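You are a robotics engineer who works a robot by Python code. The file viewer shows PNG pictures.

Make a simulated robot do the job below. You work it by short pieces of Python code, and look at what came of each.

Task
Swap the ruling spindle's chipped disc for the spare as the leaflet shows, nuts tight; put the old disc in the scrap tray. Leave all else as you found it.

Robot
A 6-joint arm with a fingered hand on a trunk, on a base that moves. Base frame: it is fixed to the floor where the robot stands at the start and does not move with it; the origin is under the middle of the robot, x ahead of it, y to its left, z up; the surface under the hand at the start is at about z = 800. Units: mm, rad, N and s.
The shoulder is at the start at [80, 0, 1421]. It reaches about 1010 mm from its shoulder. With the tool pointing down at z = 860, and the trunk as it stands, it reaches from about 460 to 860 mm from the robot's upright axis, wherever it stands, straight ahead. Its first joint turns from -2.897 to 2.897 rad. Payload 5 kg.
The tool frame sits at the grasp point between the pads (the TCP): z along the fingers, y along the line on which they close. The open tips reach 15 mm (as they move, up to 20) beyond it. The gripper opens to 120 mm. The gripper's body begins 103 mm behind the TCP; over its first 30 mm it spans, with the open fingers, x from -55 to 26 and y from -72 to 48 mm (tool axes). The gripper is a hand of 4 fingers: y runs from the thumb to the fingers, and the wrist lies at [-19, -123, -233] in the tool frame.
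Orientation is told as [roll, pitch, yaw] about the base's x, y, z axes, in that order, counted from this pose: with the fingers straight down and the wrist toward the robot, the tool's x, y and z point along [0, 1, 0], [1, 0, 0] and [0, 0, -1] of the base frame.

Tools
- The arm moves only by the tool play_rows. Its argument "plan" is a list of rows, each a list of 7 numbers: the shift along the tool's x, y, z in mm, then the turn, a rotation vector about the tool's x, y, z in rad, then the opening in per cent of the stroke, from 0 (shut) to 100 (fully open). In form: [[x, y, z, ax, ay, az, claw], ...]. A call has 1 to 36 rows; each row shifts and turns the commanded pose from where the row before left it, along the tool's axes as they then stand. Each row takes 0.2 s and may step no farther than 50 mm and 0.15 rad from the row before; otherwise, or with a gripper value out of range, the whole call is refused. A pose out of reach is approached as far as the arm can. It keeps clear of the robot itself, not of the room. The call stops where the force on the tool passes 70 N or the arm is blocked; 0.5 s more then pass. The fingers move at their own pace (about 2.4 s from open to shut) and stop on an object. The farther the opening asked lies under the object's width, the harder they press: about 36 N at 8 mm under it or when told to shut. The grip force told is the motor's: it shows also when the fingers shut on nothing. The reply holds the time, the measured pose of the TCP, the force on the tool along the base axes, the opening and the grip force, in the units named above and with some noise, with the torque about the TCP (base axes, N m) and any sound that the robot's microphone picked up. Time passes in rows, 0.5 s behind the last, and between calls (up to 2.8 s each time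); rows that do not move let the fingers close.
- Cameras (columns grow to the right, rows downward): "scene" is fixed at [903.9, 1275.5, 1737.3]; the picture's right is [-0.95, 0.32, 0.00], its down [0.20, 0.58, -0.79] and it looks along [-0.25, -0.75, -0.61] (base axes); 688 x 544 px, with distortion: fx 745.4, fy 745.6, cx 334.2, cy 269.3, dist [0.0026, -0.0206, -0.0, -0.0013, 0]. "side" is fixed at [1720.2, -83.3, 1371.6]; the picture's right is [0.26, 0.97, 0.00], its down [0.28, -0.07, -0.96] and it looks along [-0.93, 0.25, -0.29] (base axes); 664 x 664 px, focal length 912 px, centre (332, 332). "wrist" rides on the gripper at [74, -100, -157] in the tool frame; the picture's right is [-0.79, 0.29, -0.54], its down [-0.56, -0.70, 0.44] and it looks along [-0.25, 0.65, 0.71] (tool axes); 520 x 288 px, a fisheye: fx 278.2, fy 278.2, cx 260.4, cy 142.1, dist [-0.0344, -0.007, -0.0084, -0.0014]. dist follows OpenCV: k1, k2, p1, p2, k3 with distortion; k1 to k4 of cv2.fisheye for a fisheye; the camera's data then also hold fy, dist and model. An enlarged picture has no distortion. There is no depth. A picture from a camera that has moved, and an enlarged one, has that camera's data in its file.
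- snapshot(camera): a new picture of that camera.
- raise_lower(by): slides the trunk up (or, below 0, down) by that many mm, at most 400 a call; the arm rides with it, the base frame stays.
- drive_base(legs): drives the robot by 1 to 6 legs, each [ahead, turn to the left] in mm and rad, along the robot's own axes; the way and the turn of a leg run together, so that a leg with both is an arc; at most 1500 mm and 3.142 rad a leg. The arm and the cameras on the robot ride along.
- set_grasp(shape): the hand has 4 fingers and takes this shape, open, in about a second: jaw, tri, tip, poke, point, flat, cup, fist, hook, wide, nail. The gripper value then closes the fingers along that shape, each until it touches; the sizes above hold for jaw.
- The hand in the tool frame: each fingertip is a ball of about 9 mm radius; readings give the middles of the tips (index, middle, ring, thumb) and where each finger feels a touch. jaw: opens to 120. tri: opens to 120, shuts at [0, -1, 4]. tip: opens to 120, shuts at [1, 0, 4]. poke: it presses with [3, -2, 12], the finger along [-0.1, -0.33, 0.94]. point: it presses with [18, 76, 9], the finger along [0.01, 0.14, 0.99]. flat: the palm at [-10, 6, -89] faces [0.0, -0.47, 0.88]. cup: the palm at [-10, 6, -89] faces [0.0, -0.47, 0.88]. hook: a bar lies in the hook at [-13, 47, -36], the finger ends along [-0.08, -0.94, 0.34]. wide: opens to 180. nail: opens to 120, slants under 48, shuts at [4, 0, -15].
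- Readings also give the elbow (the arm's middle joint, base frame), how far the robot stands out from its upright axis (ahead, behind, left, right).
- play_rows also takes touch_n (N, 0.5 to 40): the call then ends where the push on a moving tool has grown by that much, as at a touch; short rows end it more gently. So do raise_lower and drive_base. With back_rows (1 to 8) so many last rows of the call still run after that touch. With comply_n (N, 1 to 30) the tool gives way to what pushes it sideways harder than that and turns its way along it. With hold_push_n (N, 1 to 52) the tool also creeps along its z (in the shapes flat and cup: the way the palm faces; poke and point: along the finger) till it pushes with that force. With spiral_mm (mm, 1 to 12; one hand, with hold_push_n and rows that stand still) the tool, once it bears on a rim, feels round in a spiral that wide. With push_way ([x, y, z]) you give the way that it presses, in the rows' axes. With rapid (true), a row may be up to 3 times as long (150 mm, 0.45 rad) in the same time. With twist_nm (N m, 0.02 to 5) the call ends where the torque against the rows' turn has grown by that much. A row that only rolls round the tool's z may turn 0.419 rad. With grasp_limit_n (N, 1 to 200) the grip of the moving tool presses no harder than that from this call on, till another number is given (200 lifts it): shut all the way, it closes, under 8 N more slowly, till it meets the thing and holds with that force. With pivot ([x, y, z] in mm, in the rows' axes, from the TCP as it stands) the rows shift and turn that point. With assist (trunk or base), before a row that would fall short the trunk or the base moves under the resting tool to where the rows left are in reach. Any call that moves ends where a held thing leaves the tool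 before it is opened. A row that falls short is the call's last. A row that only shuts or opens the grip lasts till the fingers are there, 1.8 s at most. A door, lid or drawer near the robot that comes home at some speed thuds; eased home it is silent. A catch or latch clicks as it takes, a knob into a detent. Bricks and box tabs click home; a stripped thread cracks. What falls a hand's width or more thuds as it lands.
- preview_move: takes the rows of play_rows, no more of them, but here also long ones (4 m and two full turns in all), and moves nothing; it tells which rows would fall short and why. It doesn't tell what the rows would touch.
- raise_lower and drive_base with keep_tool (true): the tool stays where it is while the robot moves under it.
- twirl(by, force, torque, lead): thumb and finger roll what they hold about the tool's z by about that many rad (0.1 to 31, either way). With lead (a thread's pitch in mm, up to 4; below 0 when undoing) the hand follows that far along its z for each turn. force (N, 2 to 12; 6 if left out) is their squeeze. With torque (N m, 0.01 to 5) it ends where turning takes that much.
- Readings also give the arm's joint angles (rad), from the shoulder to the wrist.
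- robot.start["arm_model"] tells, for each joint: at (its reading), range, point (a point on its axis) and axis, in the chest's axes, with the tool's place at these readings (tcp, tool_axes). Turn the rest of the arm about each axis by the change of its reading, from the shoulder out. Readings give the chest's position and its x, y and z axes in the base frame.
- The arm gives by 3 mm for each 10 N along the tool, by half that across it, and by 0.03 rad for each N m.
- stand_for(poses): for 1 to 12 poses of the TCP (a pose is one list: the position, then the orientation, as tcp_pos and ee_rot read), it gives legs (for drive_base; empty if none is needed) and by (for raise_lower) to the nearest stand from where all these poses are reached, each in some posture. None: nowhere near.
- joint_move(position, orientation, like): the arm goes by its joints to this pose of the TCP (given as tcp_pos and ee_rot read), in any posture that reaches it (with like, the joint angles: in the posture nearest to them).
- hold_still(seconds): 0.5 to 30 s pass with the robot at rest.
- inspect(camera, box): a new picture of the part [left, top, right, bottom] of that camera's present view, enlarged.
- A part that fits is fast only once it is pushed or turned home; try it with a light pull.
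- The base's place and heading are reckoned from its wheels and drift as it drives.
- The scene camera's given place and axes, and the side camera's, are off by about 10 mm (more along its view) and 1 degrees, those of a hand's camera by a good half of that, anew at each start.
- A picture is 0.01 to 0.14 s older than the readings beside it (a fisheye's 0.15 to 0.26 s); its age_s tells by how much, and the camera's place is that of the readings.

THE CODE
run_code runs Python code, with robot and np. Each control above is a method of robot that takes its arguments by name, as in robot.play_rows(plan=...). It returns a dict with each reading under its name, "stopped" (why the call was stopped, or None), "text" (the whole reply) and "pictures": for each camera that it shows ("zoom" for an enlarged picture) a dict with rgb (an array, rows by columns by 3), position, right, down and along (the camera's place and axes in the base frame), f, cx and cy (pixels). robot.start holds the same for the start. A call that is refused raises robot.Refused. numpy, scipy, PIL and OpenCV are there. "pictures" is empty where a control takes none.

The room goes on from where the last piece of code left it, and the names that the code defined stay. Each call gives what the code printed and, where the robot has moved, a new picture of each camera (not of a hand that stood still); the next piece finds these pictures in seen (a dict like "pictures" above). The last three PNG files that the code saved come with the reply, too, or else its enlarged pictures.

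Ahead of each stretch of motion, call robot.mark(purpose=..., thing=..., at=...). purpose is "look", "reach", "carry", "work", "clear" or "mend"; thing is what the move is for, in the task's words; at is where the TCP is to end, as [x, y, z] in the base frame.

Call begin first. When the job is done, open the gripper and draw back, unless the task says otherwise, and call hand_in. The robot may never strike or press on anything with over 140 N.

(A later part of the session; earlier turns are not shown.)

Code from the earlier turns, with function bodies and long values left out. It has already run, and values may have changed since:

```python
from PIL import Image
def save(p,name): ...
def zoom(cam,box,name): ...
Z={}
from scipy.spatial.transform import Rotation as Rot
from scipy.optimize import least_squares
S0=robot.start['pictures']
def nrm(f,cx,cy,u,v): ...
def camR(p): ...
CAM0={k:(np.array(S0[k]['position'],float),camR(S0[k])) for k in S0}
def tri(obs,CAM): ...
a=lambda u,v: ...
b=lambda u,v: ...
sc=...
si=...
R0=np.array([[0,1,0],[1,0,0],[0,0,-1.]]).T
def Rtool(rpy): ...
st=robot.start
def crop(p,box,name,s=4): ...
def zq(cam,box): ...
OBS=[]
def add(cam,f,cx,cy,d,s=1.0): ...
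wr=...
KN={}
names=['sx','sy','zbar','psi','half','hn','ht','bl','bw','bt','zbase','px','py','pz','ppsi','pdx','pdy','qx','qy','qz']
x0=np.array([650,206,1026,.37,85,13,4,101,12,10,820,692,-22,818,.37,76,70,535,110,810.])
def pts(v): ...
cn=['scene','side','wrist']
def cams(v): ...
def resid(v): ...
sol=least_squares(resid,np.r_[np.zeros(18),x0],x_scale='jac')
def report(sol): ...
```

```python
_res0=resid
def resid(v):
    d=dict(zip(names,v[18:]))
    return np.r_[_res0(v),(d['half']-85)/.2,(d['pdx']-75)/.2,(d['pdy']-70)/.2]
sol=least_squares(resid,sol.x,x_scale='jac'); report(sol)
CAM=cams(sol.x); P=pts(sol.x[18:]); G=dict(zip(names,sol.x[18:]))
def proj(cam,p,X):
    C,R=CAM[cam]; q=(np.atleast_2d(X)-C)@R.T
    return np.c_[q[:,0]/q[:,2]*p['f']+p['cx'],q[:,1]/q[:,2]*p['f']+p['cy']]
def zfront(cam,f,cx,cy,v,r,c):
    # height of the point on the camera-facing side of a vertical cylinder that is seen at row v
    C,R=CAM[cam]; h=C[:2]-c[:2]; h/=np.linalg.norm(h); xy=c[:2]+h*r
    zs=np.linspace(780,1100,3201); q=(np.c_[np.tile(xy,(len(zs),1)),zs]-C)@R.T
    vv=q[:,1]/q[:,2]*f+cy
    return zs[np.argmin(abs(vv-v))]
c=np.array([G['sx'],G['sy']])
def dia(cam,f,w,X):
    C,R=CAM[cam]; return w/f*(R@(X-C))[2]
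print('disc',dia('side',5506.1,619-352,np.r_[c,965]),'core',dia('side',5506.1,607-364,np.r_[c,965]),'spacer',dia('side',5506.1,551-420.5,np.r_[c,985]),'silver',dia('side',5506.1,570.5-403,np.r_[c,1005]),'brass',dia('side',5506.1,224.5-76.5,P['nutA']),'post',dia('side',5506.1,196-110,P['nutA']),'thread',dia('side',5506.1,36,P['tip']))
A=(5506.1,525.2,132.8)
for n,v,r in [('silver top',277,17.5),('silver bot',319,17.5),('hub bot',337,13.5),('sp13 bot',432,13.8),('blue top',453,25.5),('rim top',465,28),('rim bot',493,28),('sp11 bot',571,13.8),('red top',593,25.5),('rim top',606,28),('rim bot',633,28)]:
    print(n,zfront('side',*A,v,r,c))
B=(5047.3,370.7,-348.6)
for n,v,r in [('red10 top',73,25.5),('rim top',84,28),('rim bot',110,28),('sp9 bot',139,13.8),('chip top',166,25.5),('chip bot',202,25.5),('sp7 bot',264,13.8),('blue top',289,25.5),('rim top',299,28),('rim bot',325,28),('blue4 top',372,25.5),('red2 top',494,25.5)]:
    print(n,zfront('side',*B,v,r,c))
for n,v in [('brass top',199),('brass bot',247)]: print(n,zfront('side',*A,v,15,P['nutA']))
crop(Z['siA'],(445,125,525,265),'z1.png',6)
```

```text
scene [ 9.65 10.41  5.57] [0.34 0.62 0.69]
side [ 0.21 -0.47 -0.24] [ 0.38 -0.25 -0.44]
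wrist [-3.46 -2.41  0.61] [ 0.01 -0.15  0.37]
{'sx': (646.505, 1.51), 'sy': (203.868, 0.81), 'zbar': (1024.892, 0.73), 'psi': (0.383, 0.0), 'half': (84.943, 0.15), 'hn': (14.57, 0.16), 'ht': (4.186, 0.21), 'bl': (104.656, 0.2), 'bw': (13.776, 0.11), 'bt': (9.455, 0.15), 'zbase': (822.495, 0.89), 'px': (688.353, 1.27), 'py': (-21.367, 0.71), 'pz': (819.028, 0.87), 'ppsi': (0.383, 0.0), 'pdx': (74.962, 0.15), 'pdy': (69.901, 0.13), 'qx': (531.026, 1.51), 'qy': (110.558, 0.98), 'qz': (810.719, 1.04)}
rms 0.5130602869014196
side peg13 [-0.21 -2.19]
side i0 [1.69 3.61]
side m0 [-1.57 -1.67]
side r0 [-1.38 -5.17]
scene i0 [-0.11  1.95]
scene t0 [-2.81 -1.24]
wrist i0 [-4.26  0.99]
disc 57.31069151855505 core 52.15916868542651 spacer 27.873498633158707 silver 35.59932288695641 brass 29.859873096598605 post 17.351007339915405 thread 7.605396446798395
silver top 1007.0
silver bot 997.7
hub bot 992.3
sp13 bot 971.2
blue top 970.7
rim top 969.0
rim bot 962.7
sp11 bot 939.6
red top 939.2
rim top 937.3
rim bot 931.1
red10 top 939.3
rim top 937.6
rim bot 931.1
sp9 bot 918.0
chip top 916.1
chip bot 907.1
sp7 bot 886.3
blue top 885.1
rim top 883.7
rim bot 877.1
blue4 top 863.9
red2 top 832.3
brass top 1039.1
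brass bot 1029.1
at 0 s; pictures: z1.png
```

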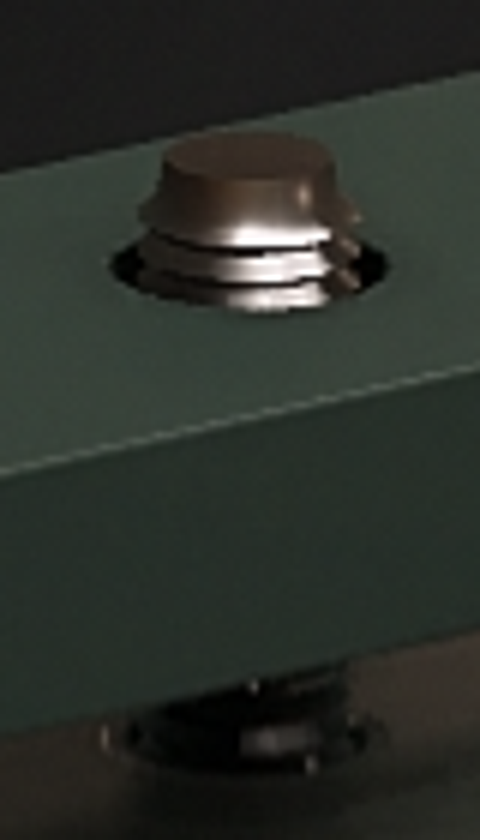

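```python
from scipy.interpolate import CubicSpline, PchipInterpolator
from scipy.spatial.transform import Slerp
AM=robot.start['arm_model']; JI=[0,1,3,4,5,6]
def fk(q,chest=np.array([0.3,-0.2,1420.8]),full=False):
    R=np.eye(3); t=np.zeros(3); pts_=[]
    for i in range(7):
        p=np.array(AM['point'][i]); pts_.append(chest+R@p+t)
        if i==2: continue
        a=np.array(AM['axis'][i]); a=a/np.linalg.norm(a)
        Ri=Rot.from_rotvec(a*(q[i]-AM['at'][i])).as_matrix()
        t=t+R@(p-Ri@p); R=R@Ri
    X=chest+R@np.array(AM['tcp'])+t; Rt=R@np.array(AM['tool_axes']).T
    return (X,Rt,pts_) if full else (X,Rt)
LO=np.array(AM['range'])[:,0]; HI=np.array(AM['range'])[:,1]
def ik(X,Rt,q0,chest=np.array([0.3,-0.2,1420.8])):
    def f(v):
        q=np.zeros(7); q[JI]=v; x,r=fk(q,chest)
        return np.r_[x-X,300*Rot.from_matrix(r@Rt.T).as_rotvec()]
    s=least_squares(f,np.clip(np.array(q0)[JI],LO[JI]+1e-3,HI[JI]-1e-3),bounds=(LO[JI],HI[JI]))
    q=np.zeros(7); q[JI]=s.x; return q,float(np.linalg.norm(s.fun))
PSI=G['psi']; U=np.array([np.cos(PSI),np.sin(PSI),0]); W=np.array([-U[1],U[0],0]); EZ=np.array([0,0,1.])
def Ryl(yaw,lean=0.):
    # lean>0: the hand leans toward its -x side about the closing line
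    return Rot.from_euler('z',yaw).as_matrix()@R0@Rot.from_euler('y',lean).as_matrix()
print(Ryl(0,.5)[:,2])
q0=np.array(AM['at']); print(fk(q0)[0])
CEN=np.array([G['sx'],G['sy'],0])
for n,X,Rt in [('nutA',P['nutA'],Ryl(PSI)),('nutB',P['nutB'],Ryl(PSI)),('high',CEN+EZ*1075,Ryl(PSI)),('sp11',CEN+EZ*955,Ryl(PSI)),('peg00',P['peg00'],Ryl(PSI)),('peg20',P['peg20'],Ryl(PSI)),('peg12',P['peg12'],Ryl(PSI)),('spare',P['spare'],Ryl(PSI))]:
    print(n,X,*ik(X,Rt,q0))
for yaw in [PSI-np.pi/2,PSI-1.2,PSI+np.pi/2,PSI+1.2]:
    for lean in [.5,-.5]:
        for n,X in [('chip',CEN+EZ*914),('top',CEN+EZ*1050),('spare',P['spare']),('peg00',P['peg00'])]:
            print(round(yaw,2),lean,n,*ik(X,Ryl(yaw,lean),q0))
```

```text
[ 0.    0.48 -0.88]
[ 589.4  -85.9 1056.8]
nutA [ 678.25  125.08 1039.46] [-0.12  0.46  0.    1.84  0.16 -1.67 -0.19] 1.2730799396178324e-12
nutB [ 614.76  282.66 1039.46] [-0.47  0.43  0.    1.89 -0.05 -1.68  0.07] 2.4703076796223996e-13
high [ 646.51  203.87 1075.  ] [-0.3   0.49  0.    1.92  0.05 -1.77 -0.06] 3.0828499555517455e-13
sp11 [646.51 203.87 955.  ] [-0.3   0.33  0.    1.78  0.05 -1.46 -0.08] 2.7781494505079607e-13
peg00 [688.35 -21.37 819.03] [ 0.17  0.32  0.    1.37  0.35 -1.15 -0.61] 2.6541320419776486e-13
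peg20 [827.41  34.67 819.03] [ 0.05  0.79  0.    0.56  0.36 -0.79 -0.61] 2.9025218283928653e-13
peg12 [ 810.13 -123.02  819.03] [ 0.29  0.88  0.    0.39  0.54 -0.81 -0.96] 4.4381178858026277e-13
spare [531.03 110.56 810.72] [-0.14 -0.08  0.    1.86  0.16 -1.15 -0.27] 1.7232419491227882e-13
-1.19 0.5 chip [-0.59  0.28  0.    1.61 -0.73 -1.55  1.83] 4.840658966826517e-13
-1.19 0.5 top [-0.59  0.4   0.    1.85 -0.76 -1.82  1.59] 7.561073087111307e-13
-1.19 0.5 spare [-0.55 -0.11  0.    1.78 -0.74 -1.36  1.96] 3.742323732271077e-13
-1.19 0.5 peg00 [-0.1   0.16  0.    1.49 -0.57 -1.07  1.58] 7.163732925320576e-13
-1.19 -0.5 chip [-0.53  1.08  0.    0.21 -0.59 -1.81  1.56] 8.228033878853964
-1.19 -0.5 top [-0.52  1.33  0.    0.03 -0.61 -1.93  1.5 ] 20.96836192944177
-1.19 -0.5 spare [-0.49  0.47  0.    1.07 -0.66 -2.    1.36] 2.767993326002297e-13
-1.19 -0.5 peg00 [-0.19  0.94  0.    0.21 -0.72 -1.5   1.39] 12.688486884668233
-0.82 0.5 chip [-0.49  0.17  0.    1.76 -0.52 -1.32  1.44] 4.74877196036632e-13
-0.82 0.5 top [-0.49  0.31  0.    2.   -0.5  -1.65  1.26] 4.3370859305637e-13
-0.82 0.5 spare [-0.39 -0.21  0.    1.87 -0.52 -1.04  1.5 ] 2.914555985707892e-13
-0.82 0.5 peg00 [ 0.05  0.12  0.    1.54 -0.19 -0.89  1.  ] 5.397013613267786e-12
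-0.82 -0.5 chip [-0.58  0.79  0.    0.79 -0.76 -1.85  1.11] 1.2099435530958387e-11
-0.82 -0.5 top [-0.57  0.87  0.    0.99 -0.86 -2.01  0.87] 31.333510506649148
-0.82 -0.5 spare [-0.55  0.33  0.    1.28 -0.77 -1.86  1.06] 2.6504144991175974e-13
-0.82 -0.5 peg00 [-0.22  0.65  0.    0.78 -0.8  -1.49  0.96] 5.070124305710405e-13
1.95 0.5 chip [-0.18  1.09  0.    0.21  0.56 -1.77 -1.61] 42.51302969849675
1.95 0.5 top [-0.19  1.25  0.    0.21  0.6  -1.97 -1.51] 10.843925667006086
1.95 0.5 spare [-0.07  0.76  0.    0.48  0.5  -1.87 -1.72] 2.827868116778427e-13
1.95 0.5 peg00 [ 0.11  1.    0.    0.21  0.36 -1.71 -1.94] 95.9177607131748
1.95 -0.5 chip [-0.1   0.39  0.    1.49  0.75 -1.59 -1.89] 1.0741228952195824e-12
1.95 -0.5 top [-0.1   0.52  0.    1.71  0.79 -1.84 -1.64] 2.791099776809742e-13
1.95 -0.5 spare [ 0.09  0.07  0.    1.63  0.79 -1.6  -2.15] 4.824918183674042e-12
1.95 -0.5 peg00 [ 0.29  0.58  0.    0.9   0.79 -1.58 -2.45] 3.47096179777695e-13
1.58 0.5 chip [-0.12  1.06  0.    0.21  0.69 -1.64 -1.38] 12.43327056103167
1.58 0.5 top [-0.12  0.99  0.    0.74  0.78 -2.01 -1.05] 1.8235674260886594
1.58 0.5 spare [ 0.02  0.57  0.    0.84  0.66 -1.86 -1.39] 3.5731482014420386e-13
1.58 0.5 peg00 [ 0.19  0.98  0.    0.21  0.54 -1.61 -1.69] 78.11009213499123
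1.58 -0.5 chip [-0.17  0.28  0.    1.66  0.58 -1.39 -1.53] 2.0297351567310128e-13
1.58 -0.5 top [-0.17  0.42  0.    1.88  0.57 -1.69 -1.33] 1.2111393052165717e-12
1.58 -0.5 spare [ 0.04 -0.06  0.    1.78  0.69 -1.32 -1.83] 3.606154969888932e-13
1.58 -0.5 peg00 [ 0.27  0.4   0.    1.2   0.77 -1.39 -2.09] 2.0634874568823264e-13
at 0 s; pictures: none, as the robot has not moved
```

```python
class St: pass
S=St(); S.r=robot.start; S.open=100.; S.X=np.array(st['tcp_pos'],float); S.R=Rtool(st['ee_rot'])
def upd(r,show=True):
    S.r=r; S.Xm=np.array(r['tcp_pos'],float); S.Rm=Rtool(r['ee_rot'])
    if show:
        print('t',r['t'],'stop',r['stopped'],'tcp',r['tcp_pos'],'rot',r['ee_rot'],'F',r['contact_force'],'T',r['torque'],'w',r['gripper_width'],'gf',r['gripper_force'])
        ex=[l for l in r['text'].split('\n') if not any(l.startswith(k) for k in ['t:','tcp_pos','ee_rot','contact_force:','torque:','gripper_','shape','joint angles','elbow','trunk','robot x','stands out','chest'])]
        print('   ',' | '.join(ex))
    return r
def resync():
    S.X=S.Xm.copy(); S.R=S.Rm.copy()
def tips(r=None):
    r=r or S.r
    return np.array(r['tcp_pos'])+np.array(r['fingertips'])@Rtool(r['ee_rot']).T
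def build(wps,ease=2.0):
    # wps: dicts X, R, w (opening mm), v (mm per row on the way to it), b (blend radius at it)
    Xs=[S.X]; Rs=[S.R]; Os=[S.open]; Vs=[]; Bs=[0]
    for w in wps:
        Xs.append(np.array(w.get('X',Xs[-1]),float)); Rs.append(w.get('R',Rs[-1])); Os.append(w['w']/1.2 if 'w' in w else Os[-1]); Vs.append(w.get('v',36)); Bs.append(w.get('b',20))
    n=len(wps); M=200; u=np.linspace(0,n,n*M+1)
    Xs=np.array(Xs); XX=np.c_[[np.interp(u,np.arange(n+1),Xs[:,k]) for k in range(3)]].T
    L=np.linalg.norm(np.diff(Xs,axis=0),axis=1)
    for i in range(1,n):
        if min(L[i-1],L[i])<1e-6 or Bs[i]<=0: continue
        f0=min(.5,Bs[i]/L[i-1]); f1=min(.5,Bs[i]/L[i])
        p0=Xs[i]+(Xs[i-1]-Xs[i])*f0; p2=Xs[i]+(Xs[i+1]-Xs[i])*f1
        m=(u>=i-f0)&(u<=i+f1); t=np.where(u[m]<i,.5*(u[m]-i+f0)/f0,.5+.5*(u[m]-i)/f1)[:,None]
        XX[m]=(1-t)**2*p0+2*t*(1-t)*Xs[i]+t*t*p2
    sl=Slerp(np.arange(n+1),Rot.from_matrix(np.array(Rs))); RR=sl(u); OO=np.interp(u,np.arange(n+1),Os)
    v=np.array(Vs,float)[np.minimum(u[:-1].astype(int),n-1)]
    dl=np.linalg.norm(np.diff(XX,axis=0),axis=1)
    for k in range(len(v)-2,-1,-1): v[k]=min(v[k],np.sqrt(v[k+1]**2+2*10*dl[k]))
    for k in range(1,len(v)): v[k]=min(v[k],np.sqrt(v[k-1]**2+2*10*dl[k]))
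    dt=np.maximum.reduce([dl/v,(RR[:-1].inv()*RR[1:]).magnitude()/.125,abs(np.diff(OO))/8.5])+1e-9
    T=np.r_[0,np.cumsum(dt)]; e=min(ease,T[-1]); N=max(1,int(np.ceil(T[-1]+e)))
    tt=np.arange(1,N+1)/N*(T[-1]+e); Tt=T[-1]
    s=np.where(tt<e,tt**2/(2*e),np.where(tt>Tt,Tt-(Tt+e-tt)**2/(2*e),tt-e/2)) if e>0 else tt
    uu=np.clip(np.interp(s,T,u),0,n); uu[-1]=n
    Xk=np.c_[[np.interp(uu,u,XX[:,k]) for k in range(3)]].T; Rk=sl(uu).as_matrix(); Ok=np.interp(uu,u,OO)
    rows=[]; X=S.X; R=S.R
    for x,r,o in zip(Xk,Rk,Ok):
        rows.append([*map(float,R.T@(x-X)),*map(float,Rot.from_matrix(R.T@r).as_rotvec()),float(np.clip(o,0,100))]); X=x; R=r
    return rows,Xk,Rk
def go(wps,hold=0,ease=2.0,show=True,**kw):
    rows,Xk,Rk=build(wps,ease)
    rows+= [[0,0,0,0,0,0,rows[-1][6]]]*hold
    assert len(rows)<=36,len(rows)
    r=upd(robot.play_rows(plan=rows,**kw),show); S.open=rows[-1][6]
    if r['stopped'] or kw.get('hold_push_n') or kw.get('comply_n'): resync()
    else: S.X=Xk[-1].copy(); S.R=Rk[-1].copy()
    if show: print('    rows',len(rows),'cmd',S.X,'meas-cmd',S.Xm-S.X,'drot',Rot.from_matrix(S.Rm@S.R.T).as_rotvec()*1000)
    return r
RV=Ryl(PSI)
nA=P['nutA'].copy(); nB=P['nutB'].copy()
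robot.mark(purpose='reach',thing='brass nut on the right post',at=[float(nA[0]),float(nA[1]),1039.])
r=upd(robot.set_grasp(shape='tip'))
wps=[dict(X=[nA[0]-12,nA[1]-35,1085],R=RV,w=56,b=45),dict(X=[nA[0],nA[1],1064],v=14)]
rows,Xk,Rk=build(wps); print(np.array(rows)); print(robot.preview_move(plan=rows)['text'])
r=go(wps)
```

```text
t 0.9 stop None tcp [590.6, -84.4, 1055.7] rot [-0.001, 0.001, -0.002] F [-0.1, 0.2, 0.6] T [0.0, 0.02, 0.0] w 116.0 gf 0.1
    fingertips: [[0.4, 64.3, 4.8], [-12.0, -3.6, -50.0], [-32.6, -7.6, -62.8], [0.6, -69.6, 1.8]]
[[ 6.79  2.93 -1.16 -0.    0.   -0.01 97.92]
 [20.25  9.1  -3.47 -0.    0.   -0.04 91.7 ]
 [26.73 13.49 -4.68 -0.    0.   -0.06 83.29]
 [25.87 15.08 -4.67 -0.    0.   -0.06 74.89]
 [24.91 16.62 -4.67 -0.    0.   -0.06 66.49]
 [23.83 18.07 -4.63 -0.    0.   -0.06 58.09]
 [18.72 15.84 -2.16 -0.    0.   -0.06 50.31]
 [11.46 10.55  0.66 -0.    0.   -0.03 46.67]
 [ 9.85  9.18  3.05  0.    0.    0.   46.67]
 [ 9.24  8.08  6.34  0.    0.    0.   46.67]
 [ 6.75  5.84  5.06  0.    0.    0.   46.67]
 [ 2.25  1.95  1.69  0.    0.    0.   46.67]]
every row is in reach
fingertips at the last pose, as now bent (base frame): [[736.0, 148.0, 1061.0], [677.0, 111.0, 1116.0], [681.0, 90.0, 1129.0], [612.0, 97.0, 1064.0]]
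t 3.8 stop None tcp [677.1, 125.0, 1065.5] rot [-0.002, 0.001, 0.38] F [-0.2, 1.2, 0.9] T [-0.02, 0.0, -0.01] w 56.1 gf 0.0
    fingertips: [[0.3, 36.9, 5.4], [-12.4, -4.2, -56.2], [-33.0, -8.8, -65.1], [-0.4, -39.1, 3.2]] | joints allow a turn about the tool's z of: [1.396, -1.047]
    rows 12 cmd [ 678.25  125.08 1064.  ] meas-cmd [-1.15 -0.08  1.5 ] drot [-2.23  0.18 -3.  ]
at 4 s; pictures: scene, wrist, side
```

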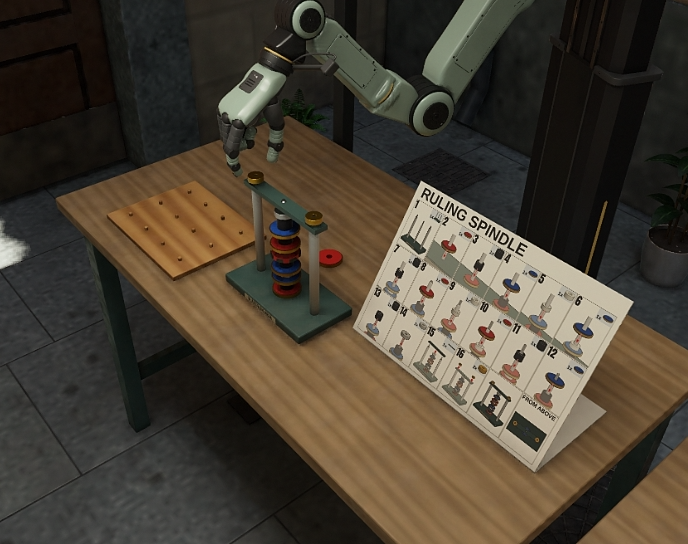

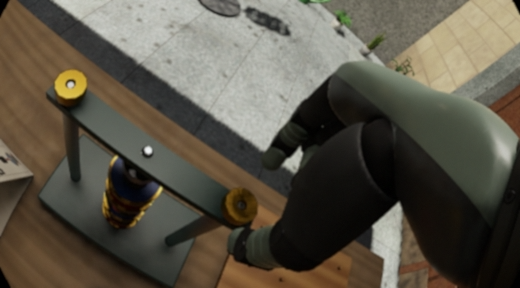

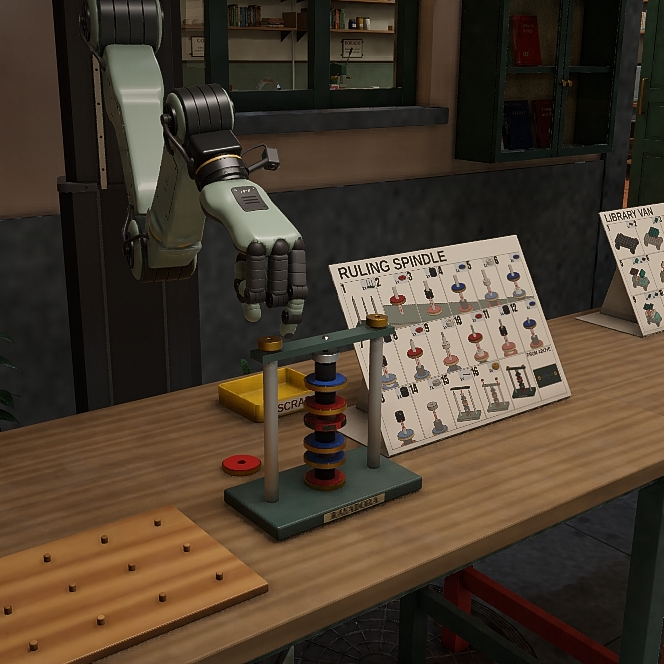

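```python
from PIL import ImageDraw
def cam_of(cam,p):
    if cam!='wrist': return CAM[cam]
    # hand camera: apply the fitted mounting error in the camera's own frame
    C=np.array(p['position'],float); R=camR(p)
    return C+R.T@WOFF, WROT@R
WOFF=CAM0['wrist'][1]@(CAM['wrist'][0]-CAM0['wrist'][0]); WROT=CAM['wrist'][1]@CAM0['wrist'][1].T
def proj(cam,p,X):
    C,R=cam_of(cam,p); q=(np.atleast_2d(X)-C)@R.T
    return np.c_[q[:,0]/q[:,2]*p['f']+p['cx'],q[:,1]/q[:,2]*p['f']+p['cy']]
def zat(cam,X,size=None):
    p=robot.snapshot(camera='wrist')['pictures']['wrist'] if cam=='wrist' else S0[cam]
    if cam=='wrist':
        C,R=cam_of(cam,p); q=R@(np.array(X)-C); th=np.arctan2(np.hypot(q[0],q[1]),q[2]); d=p['dist']
        rd=th*(1+d[0]*th**2+d[1]*th**4+d[2]*th**6+d[3]*th**8); uv=np.array([p['cx'],p['cy']])+p['f']*rd*q[:2]/np.hypot(q[0],q[1])
    else: uv=proj(cam,p,X)[0]
    H,Wd=p['rgb'].shape[:2]
    s=size or {'side':110,'scene':114,'wrist':110}[cam]; h=s*(.786 if cam=='scene' else 1)
    l=int(round(np.clip(uv[0]-s/2,0,Wd-s))); t=int(round(np.clip(uv[1]-h/2,0,H-h)))
    return zq(cam,[l,t,l+s,t+int(h)])
def circ(c,r,n=EZ,N=72):
    n=np.array(n,float)/np.linalg.norm(n); a=np.cross(n,[1,0,0.]); a/=np.linalg.norm(a); b=np.cross(n,a); t=np.linspace(0,2*np.pi,N+1)[:,None]
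    return np.array(c)+r*(np.cos(t)*a+np.sin(t)*b)
def over(cam,p,name,circles=(),balls=(),points=(),s=1.5,gain=1.0,box=None):
    rgb=np.clip(255*(p['rgb']/255.)**(1/gain),0,255).astype(np.uint8)
    im=Image.fromarray(rgb); o=np.zeros(2)
    if box: im=im.crop(box); o=np.array(box[:2],float)
    im=im.resize((int(im.width*s),int(im.height*s)),Image.BICUBIC); d=ImageDraw.Draw(im)
    C,R=cam_of(cam,p)
    def dots(Xs,col):
        for u,v in (proj(cam,p,Xs)-o)*s: d.ellipse([u-1.2,v-1.2,u+.2,v+.2],fill=col)
    for c in circles: dots(circ(*c),(0,255,0))
    for b in balls: dots(circ(b,9,np.array(b)-C,36),(0,255,255))
    for x in points:
        u,v=(proj(cam,p,x)[0]-o)*s; d.line([u-5,v,u+5,v],fill=(255,0,255)); d.line([u,v-5,u,v+5],fill=(255,0,255))
    im.save(name)
def look(X,circles=(),points=(),cams_=('side','scene','wrist'),balls=True,size=None,gain=1.3,s=1.5):
    out={}
    for i,c in enumerate(cams_):
        p=zat(c,X,size if c!='wrist' else (size or 130)); out[c]=p
        over(c,p,f'z{i+1}.png',circles,tips()[[0,3]] if balls else (),points,gain=gain,s=s)
        print(c,'f,cx,cy',p['f'],p['cx'],p['cy'])
    return out
L1=look(nA+EZ*15,circles=[(nA,15),(nA,4)])
print(tips())
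```

```text
side f,cx,cy 5506.1 706.3 362.2
scene f,cx,cy 4500.9 821.7 885.0
wrist f,cx,cy 1007.9 290.8 30.0
[[ 711.26  138.95 1060.06]
 [ 677.81  112.05 1121.73]
 [ 681.18   91.24 1130.67]
 [ 640.94  110.12 1062.34]]
at 4 s; pictures: z1.png, z2.png, z3.png
```

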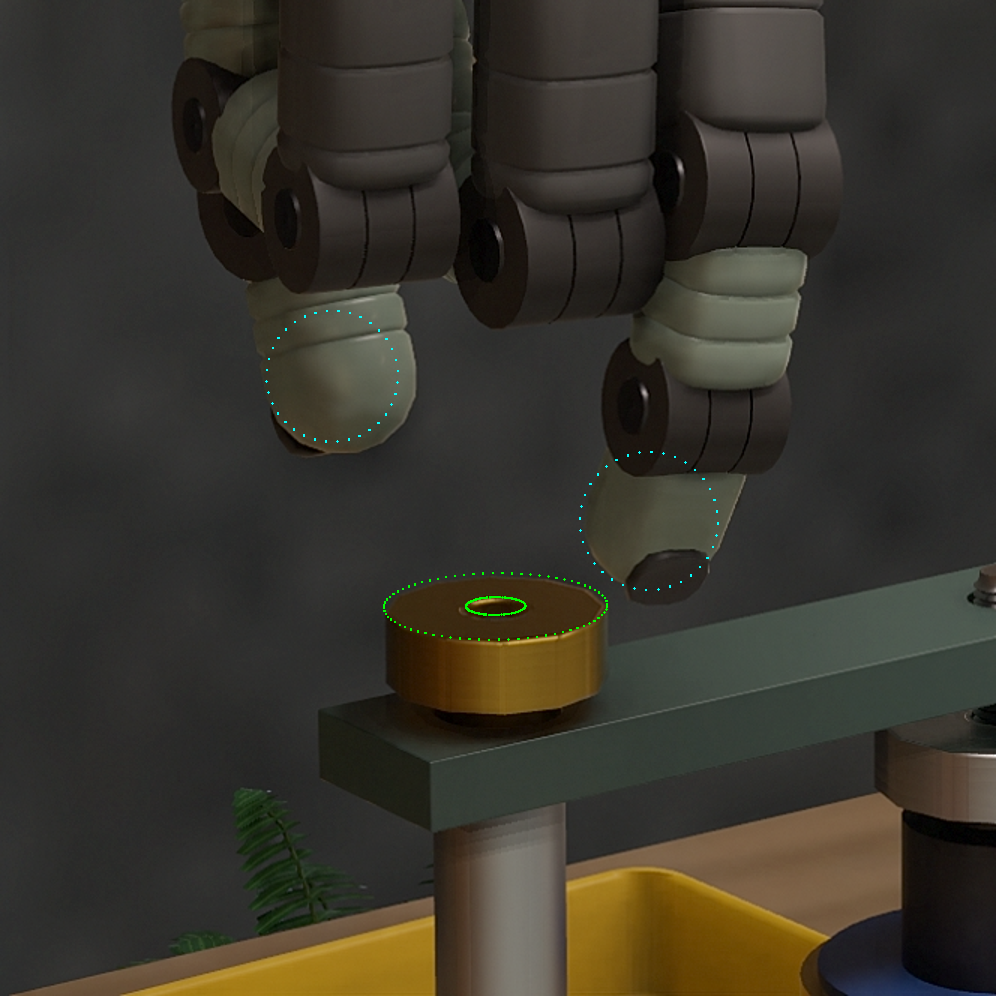

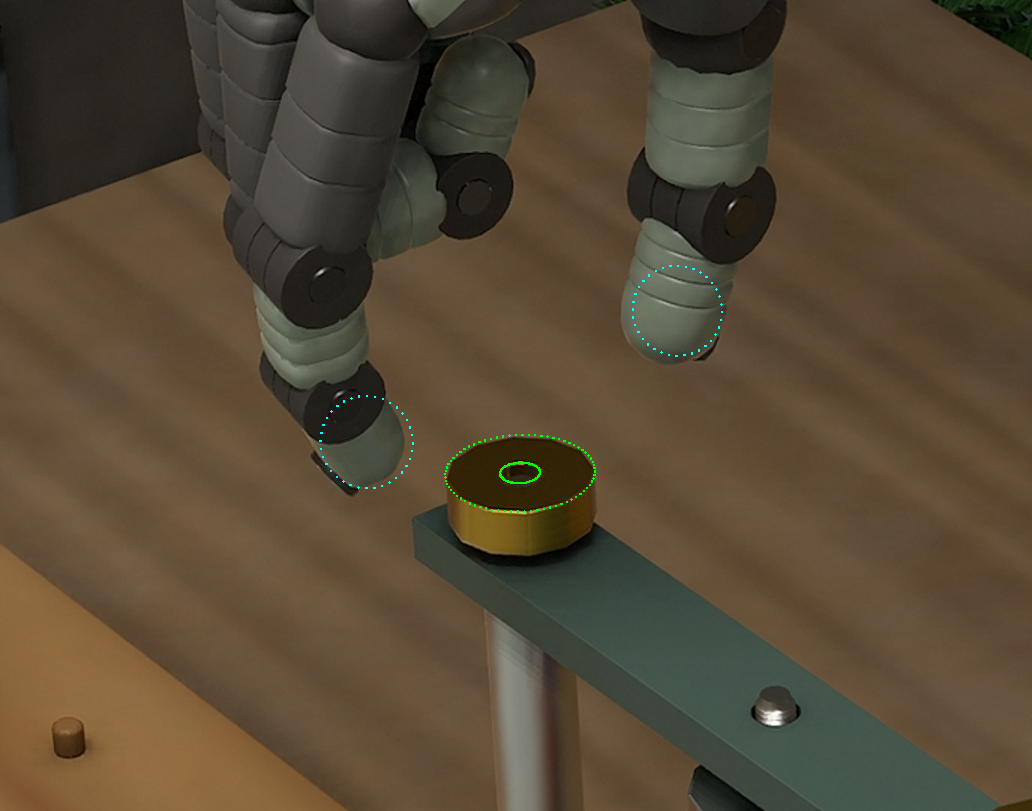

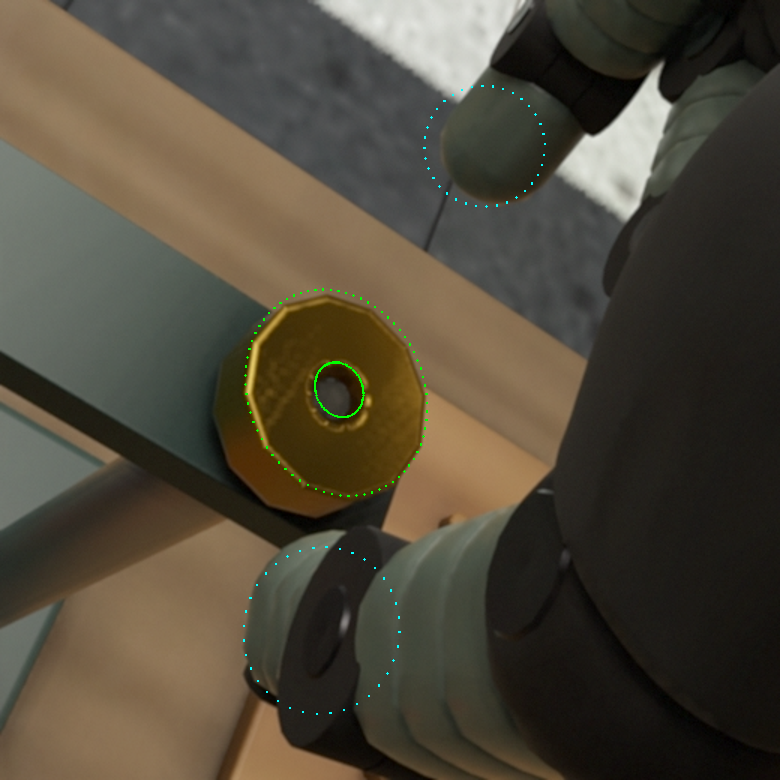

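```python
DX=np.array([-1.0,-0.5,0])
for c in ('scene','side'): CAM[c]=(CAM[c][0]+DX,CAM[c][1])
for k in P:
    if k not in KN: P[k]=P[k]+DX
CEN=CEN+DX; nA=P['nutA'].copy(); nB=P['nutB'].copy()
def off(): return S.Xm-S.X
def xyz(X,z): return np.array([X[0],X[1],z],float)
def L(X): return [float(round(v,1)) for v in X]
resync()
r=go([dict(X=xyz(nA,1039.5),R=RV,w=38,v=10)])
print(tips())
robot.mark(purpose='work',thing='brass nut on the right post',at=L(xyz(nA,1042)))
r=upd(robot.twirl(by=-12.5,force=8,torque=1.0,lead=-1.25)); print(r['text']); resync()
L1=look(nA+EZ*5,circles=[(nA,15),(nA,4)])
```

```text
t 5.3 stop None tcp [677.1, 123.1, 1039.9] rot [0.004, 0.0, 0.387] F [0.8, -0.2, 0.4] T [-0.03, 0.02, 0.03] w 39.2 gf 0.1
    fingertips: [[0.7, 27.6, 5.0], [-10.5, -4.0, -55.1], [-33.5, -8.2, -66.1], [0.5, -28.5, 2.4]] | joints allow a turn about the tool's z of: [1.396, -1.222]
    rows 5 cmd [ 677.25  124.58 1039.5 ] meas-cmd [-0.15 -1.48  0.4 ] drot [3.71 1.5  4.  ]
[[ 702.39  134.18 1034.9 ]
 [ 677.44  111.66 1094.96]
 [ 682.25   88.74 1105.87]
 [ 650.52  112.82 1037.5 ]]
t 77.1 stop None tcp [674.3, 124.6, 1041.7] rot [-0.011, 0.0, 1.246] F [-0.7, -0.6, -0.1] T [0.04, 0.02, 0.0] w 33.7 gf 0.0
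    mean force: [-0.3, 0.14, -0.19] | fingertips: [[-0.6, 25.1, 3.8], [-11.0, -4.7, -56.0], [-33.5, -8.2, -66.1], [0.0, -28.4, 4.3]] | fingers rolled: -6.109 | strokes: 7
t: 77.1
tcp_pos: [674.3, 124.6, 1041.7]
ee_rot: [-0.011, 0.0, 1.246]
contact_force: [-0.7, -0.6, -0.1]
mean force: [-0.3, 0.14, -0.19]
torque: [0.04, 0.02, 0.0]
gripper_width: 33.7
gripper_force: 0.0
shape: tip
fingertips: [[-0.6, 25.1, 3.8], [-11.0, -4.7, -56.0], [-33.5, -8.2, -66.1], [0.0, -28.4, 4.3]]
joint angles: [-0.005, 0.628, 0.0, 1.546, 0.634, -1.862, -0.96]
elbow: [349.3, -1.1, 1112.2]
trunk travel left (down, up): [-700.0, 140.0]
robot x, y, heading: [-1.2, -1.6, 0.001]
stands out: [740.0, 296.0, 338.0, 338.0]
chest position: [0.3, -0.2, 1420.8]
chest axes: [[1.0, 0.0, -0.0001], [0.0, 1.0, 0.0], [0.0001, 0.0, 1.0]]
fingers rolled: -6.109
strokes: 7
side f,cx,cy 5506.1 706.3 313.9
scene f,cx,cy 4500.9 821.7 854.9
wrist f,cx,cy 1013.6 244.6 46.2
at 77 s; pictures: scene, wrist, side, z1.png, z2.png, z3.png
```

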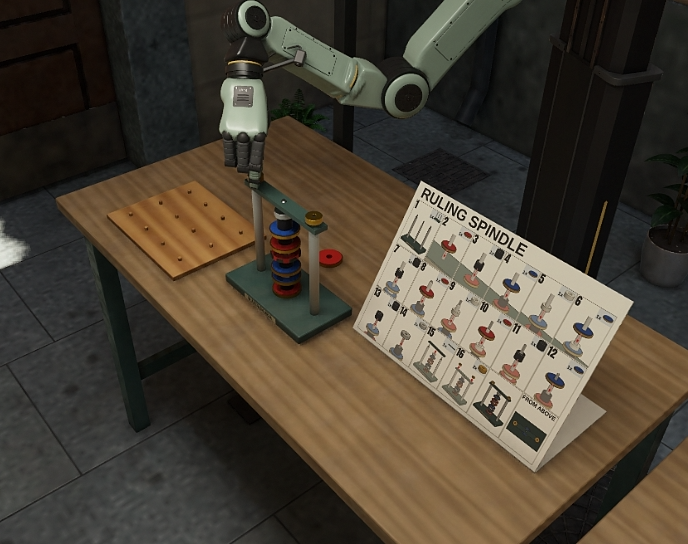

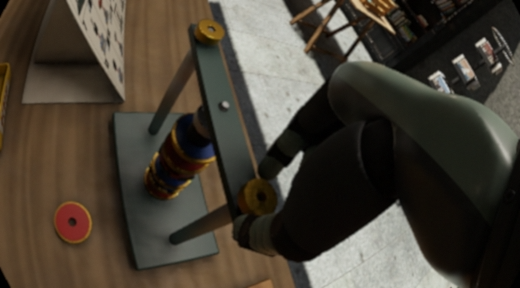

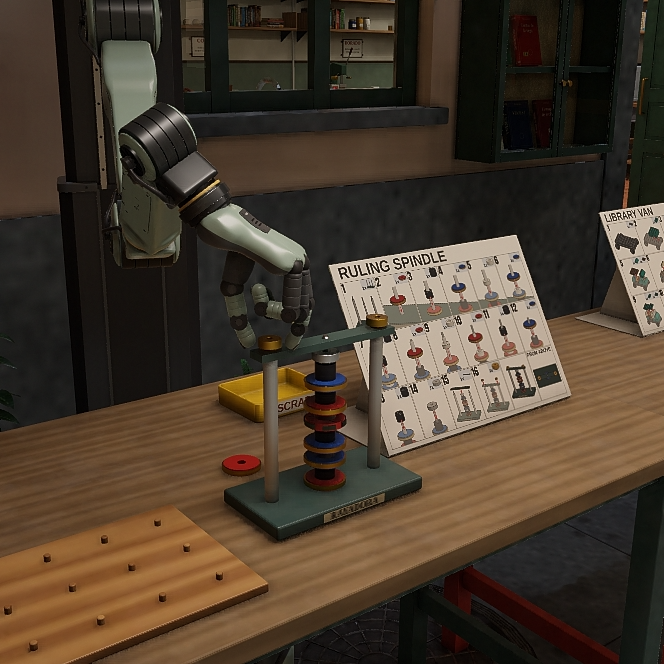

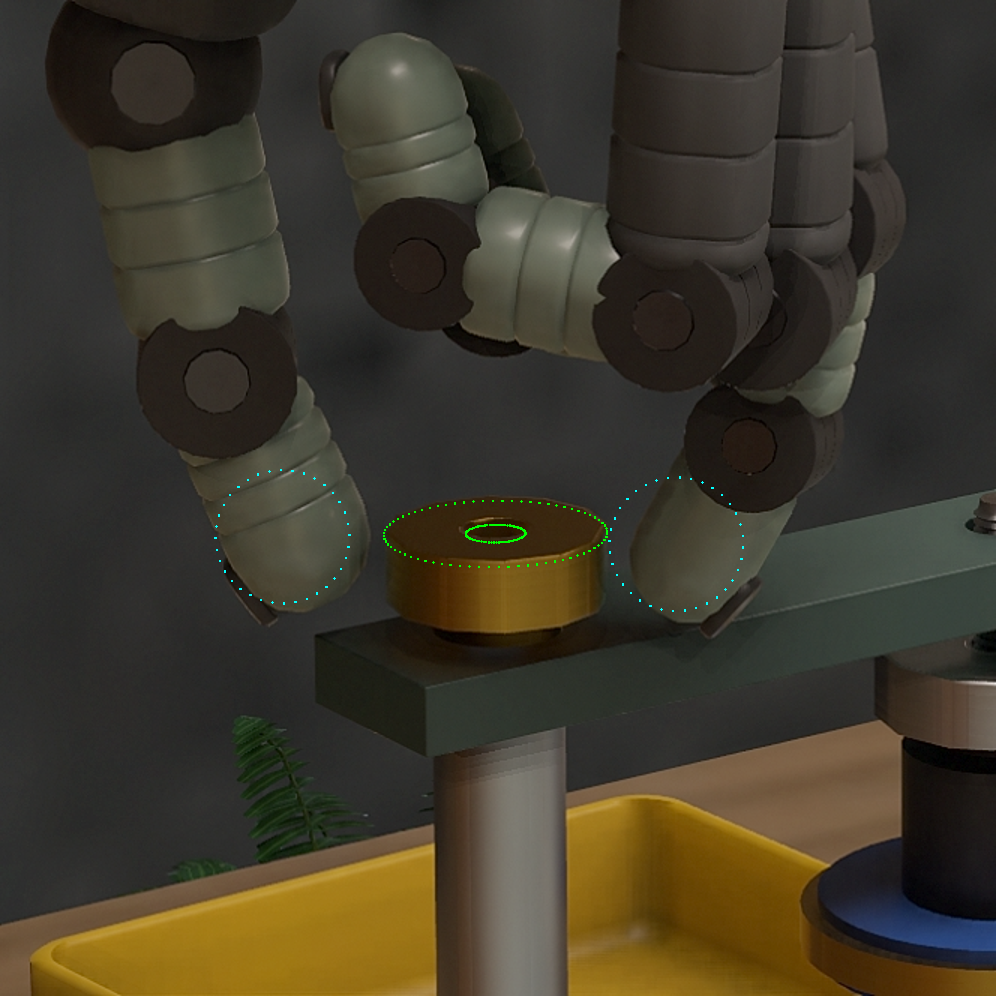

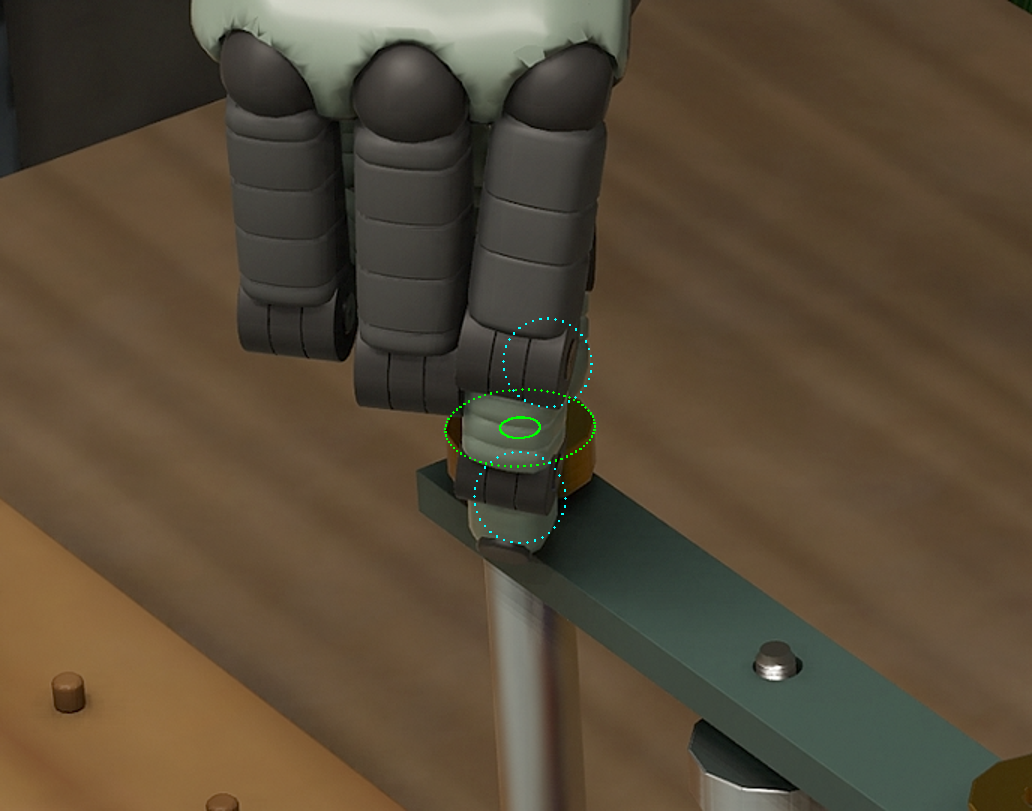

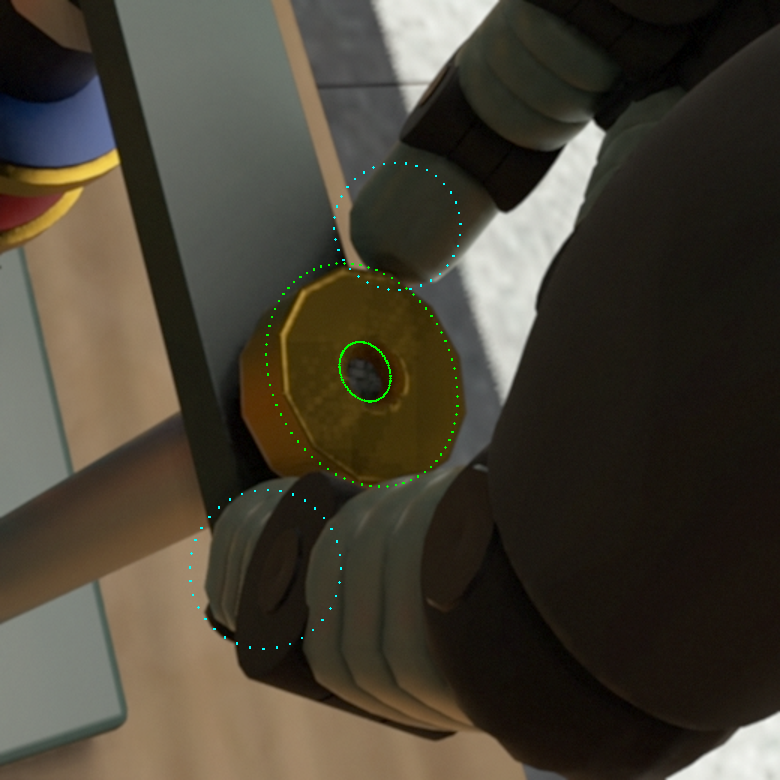

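```python
r=upd(robot.twirl(by=-31,force=6,lead=-1.25)); resync()
L1=look(nA+EZ*5,circles=[(nA,15),(nA,4)])
```

```text
t 146.4 stop None tcp [675.9, 124.2, 1043.1] rot [-0.018, 0.004, 1.247] F [-0.5, 0.3, 0.1] T [0.02, -0.03, 0.01] w 35.8 gf 0.1
    mean force: [-0.02, -0.01, -0.01] | fingertips: [[0.2, 26.7, 4.7], [-10.7, -3.7, -57.0], [-33.5, -8.2, -66.1], [-0.2, -27.7, 3.5]] | fingers rolled: -6.283 | strokes: 6
side f,cx,cy 5506.1 706.3 313.9
scene f,cx,cy 4500.9 821.7 854.9
wrist f,cx,cy 1012.6 257.3 42.6
at 146 s; pictures: scene, wrist, side, z1.png, z2.png, z3.png
```

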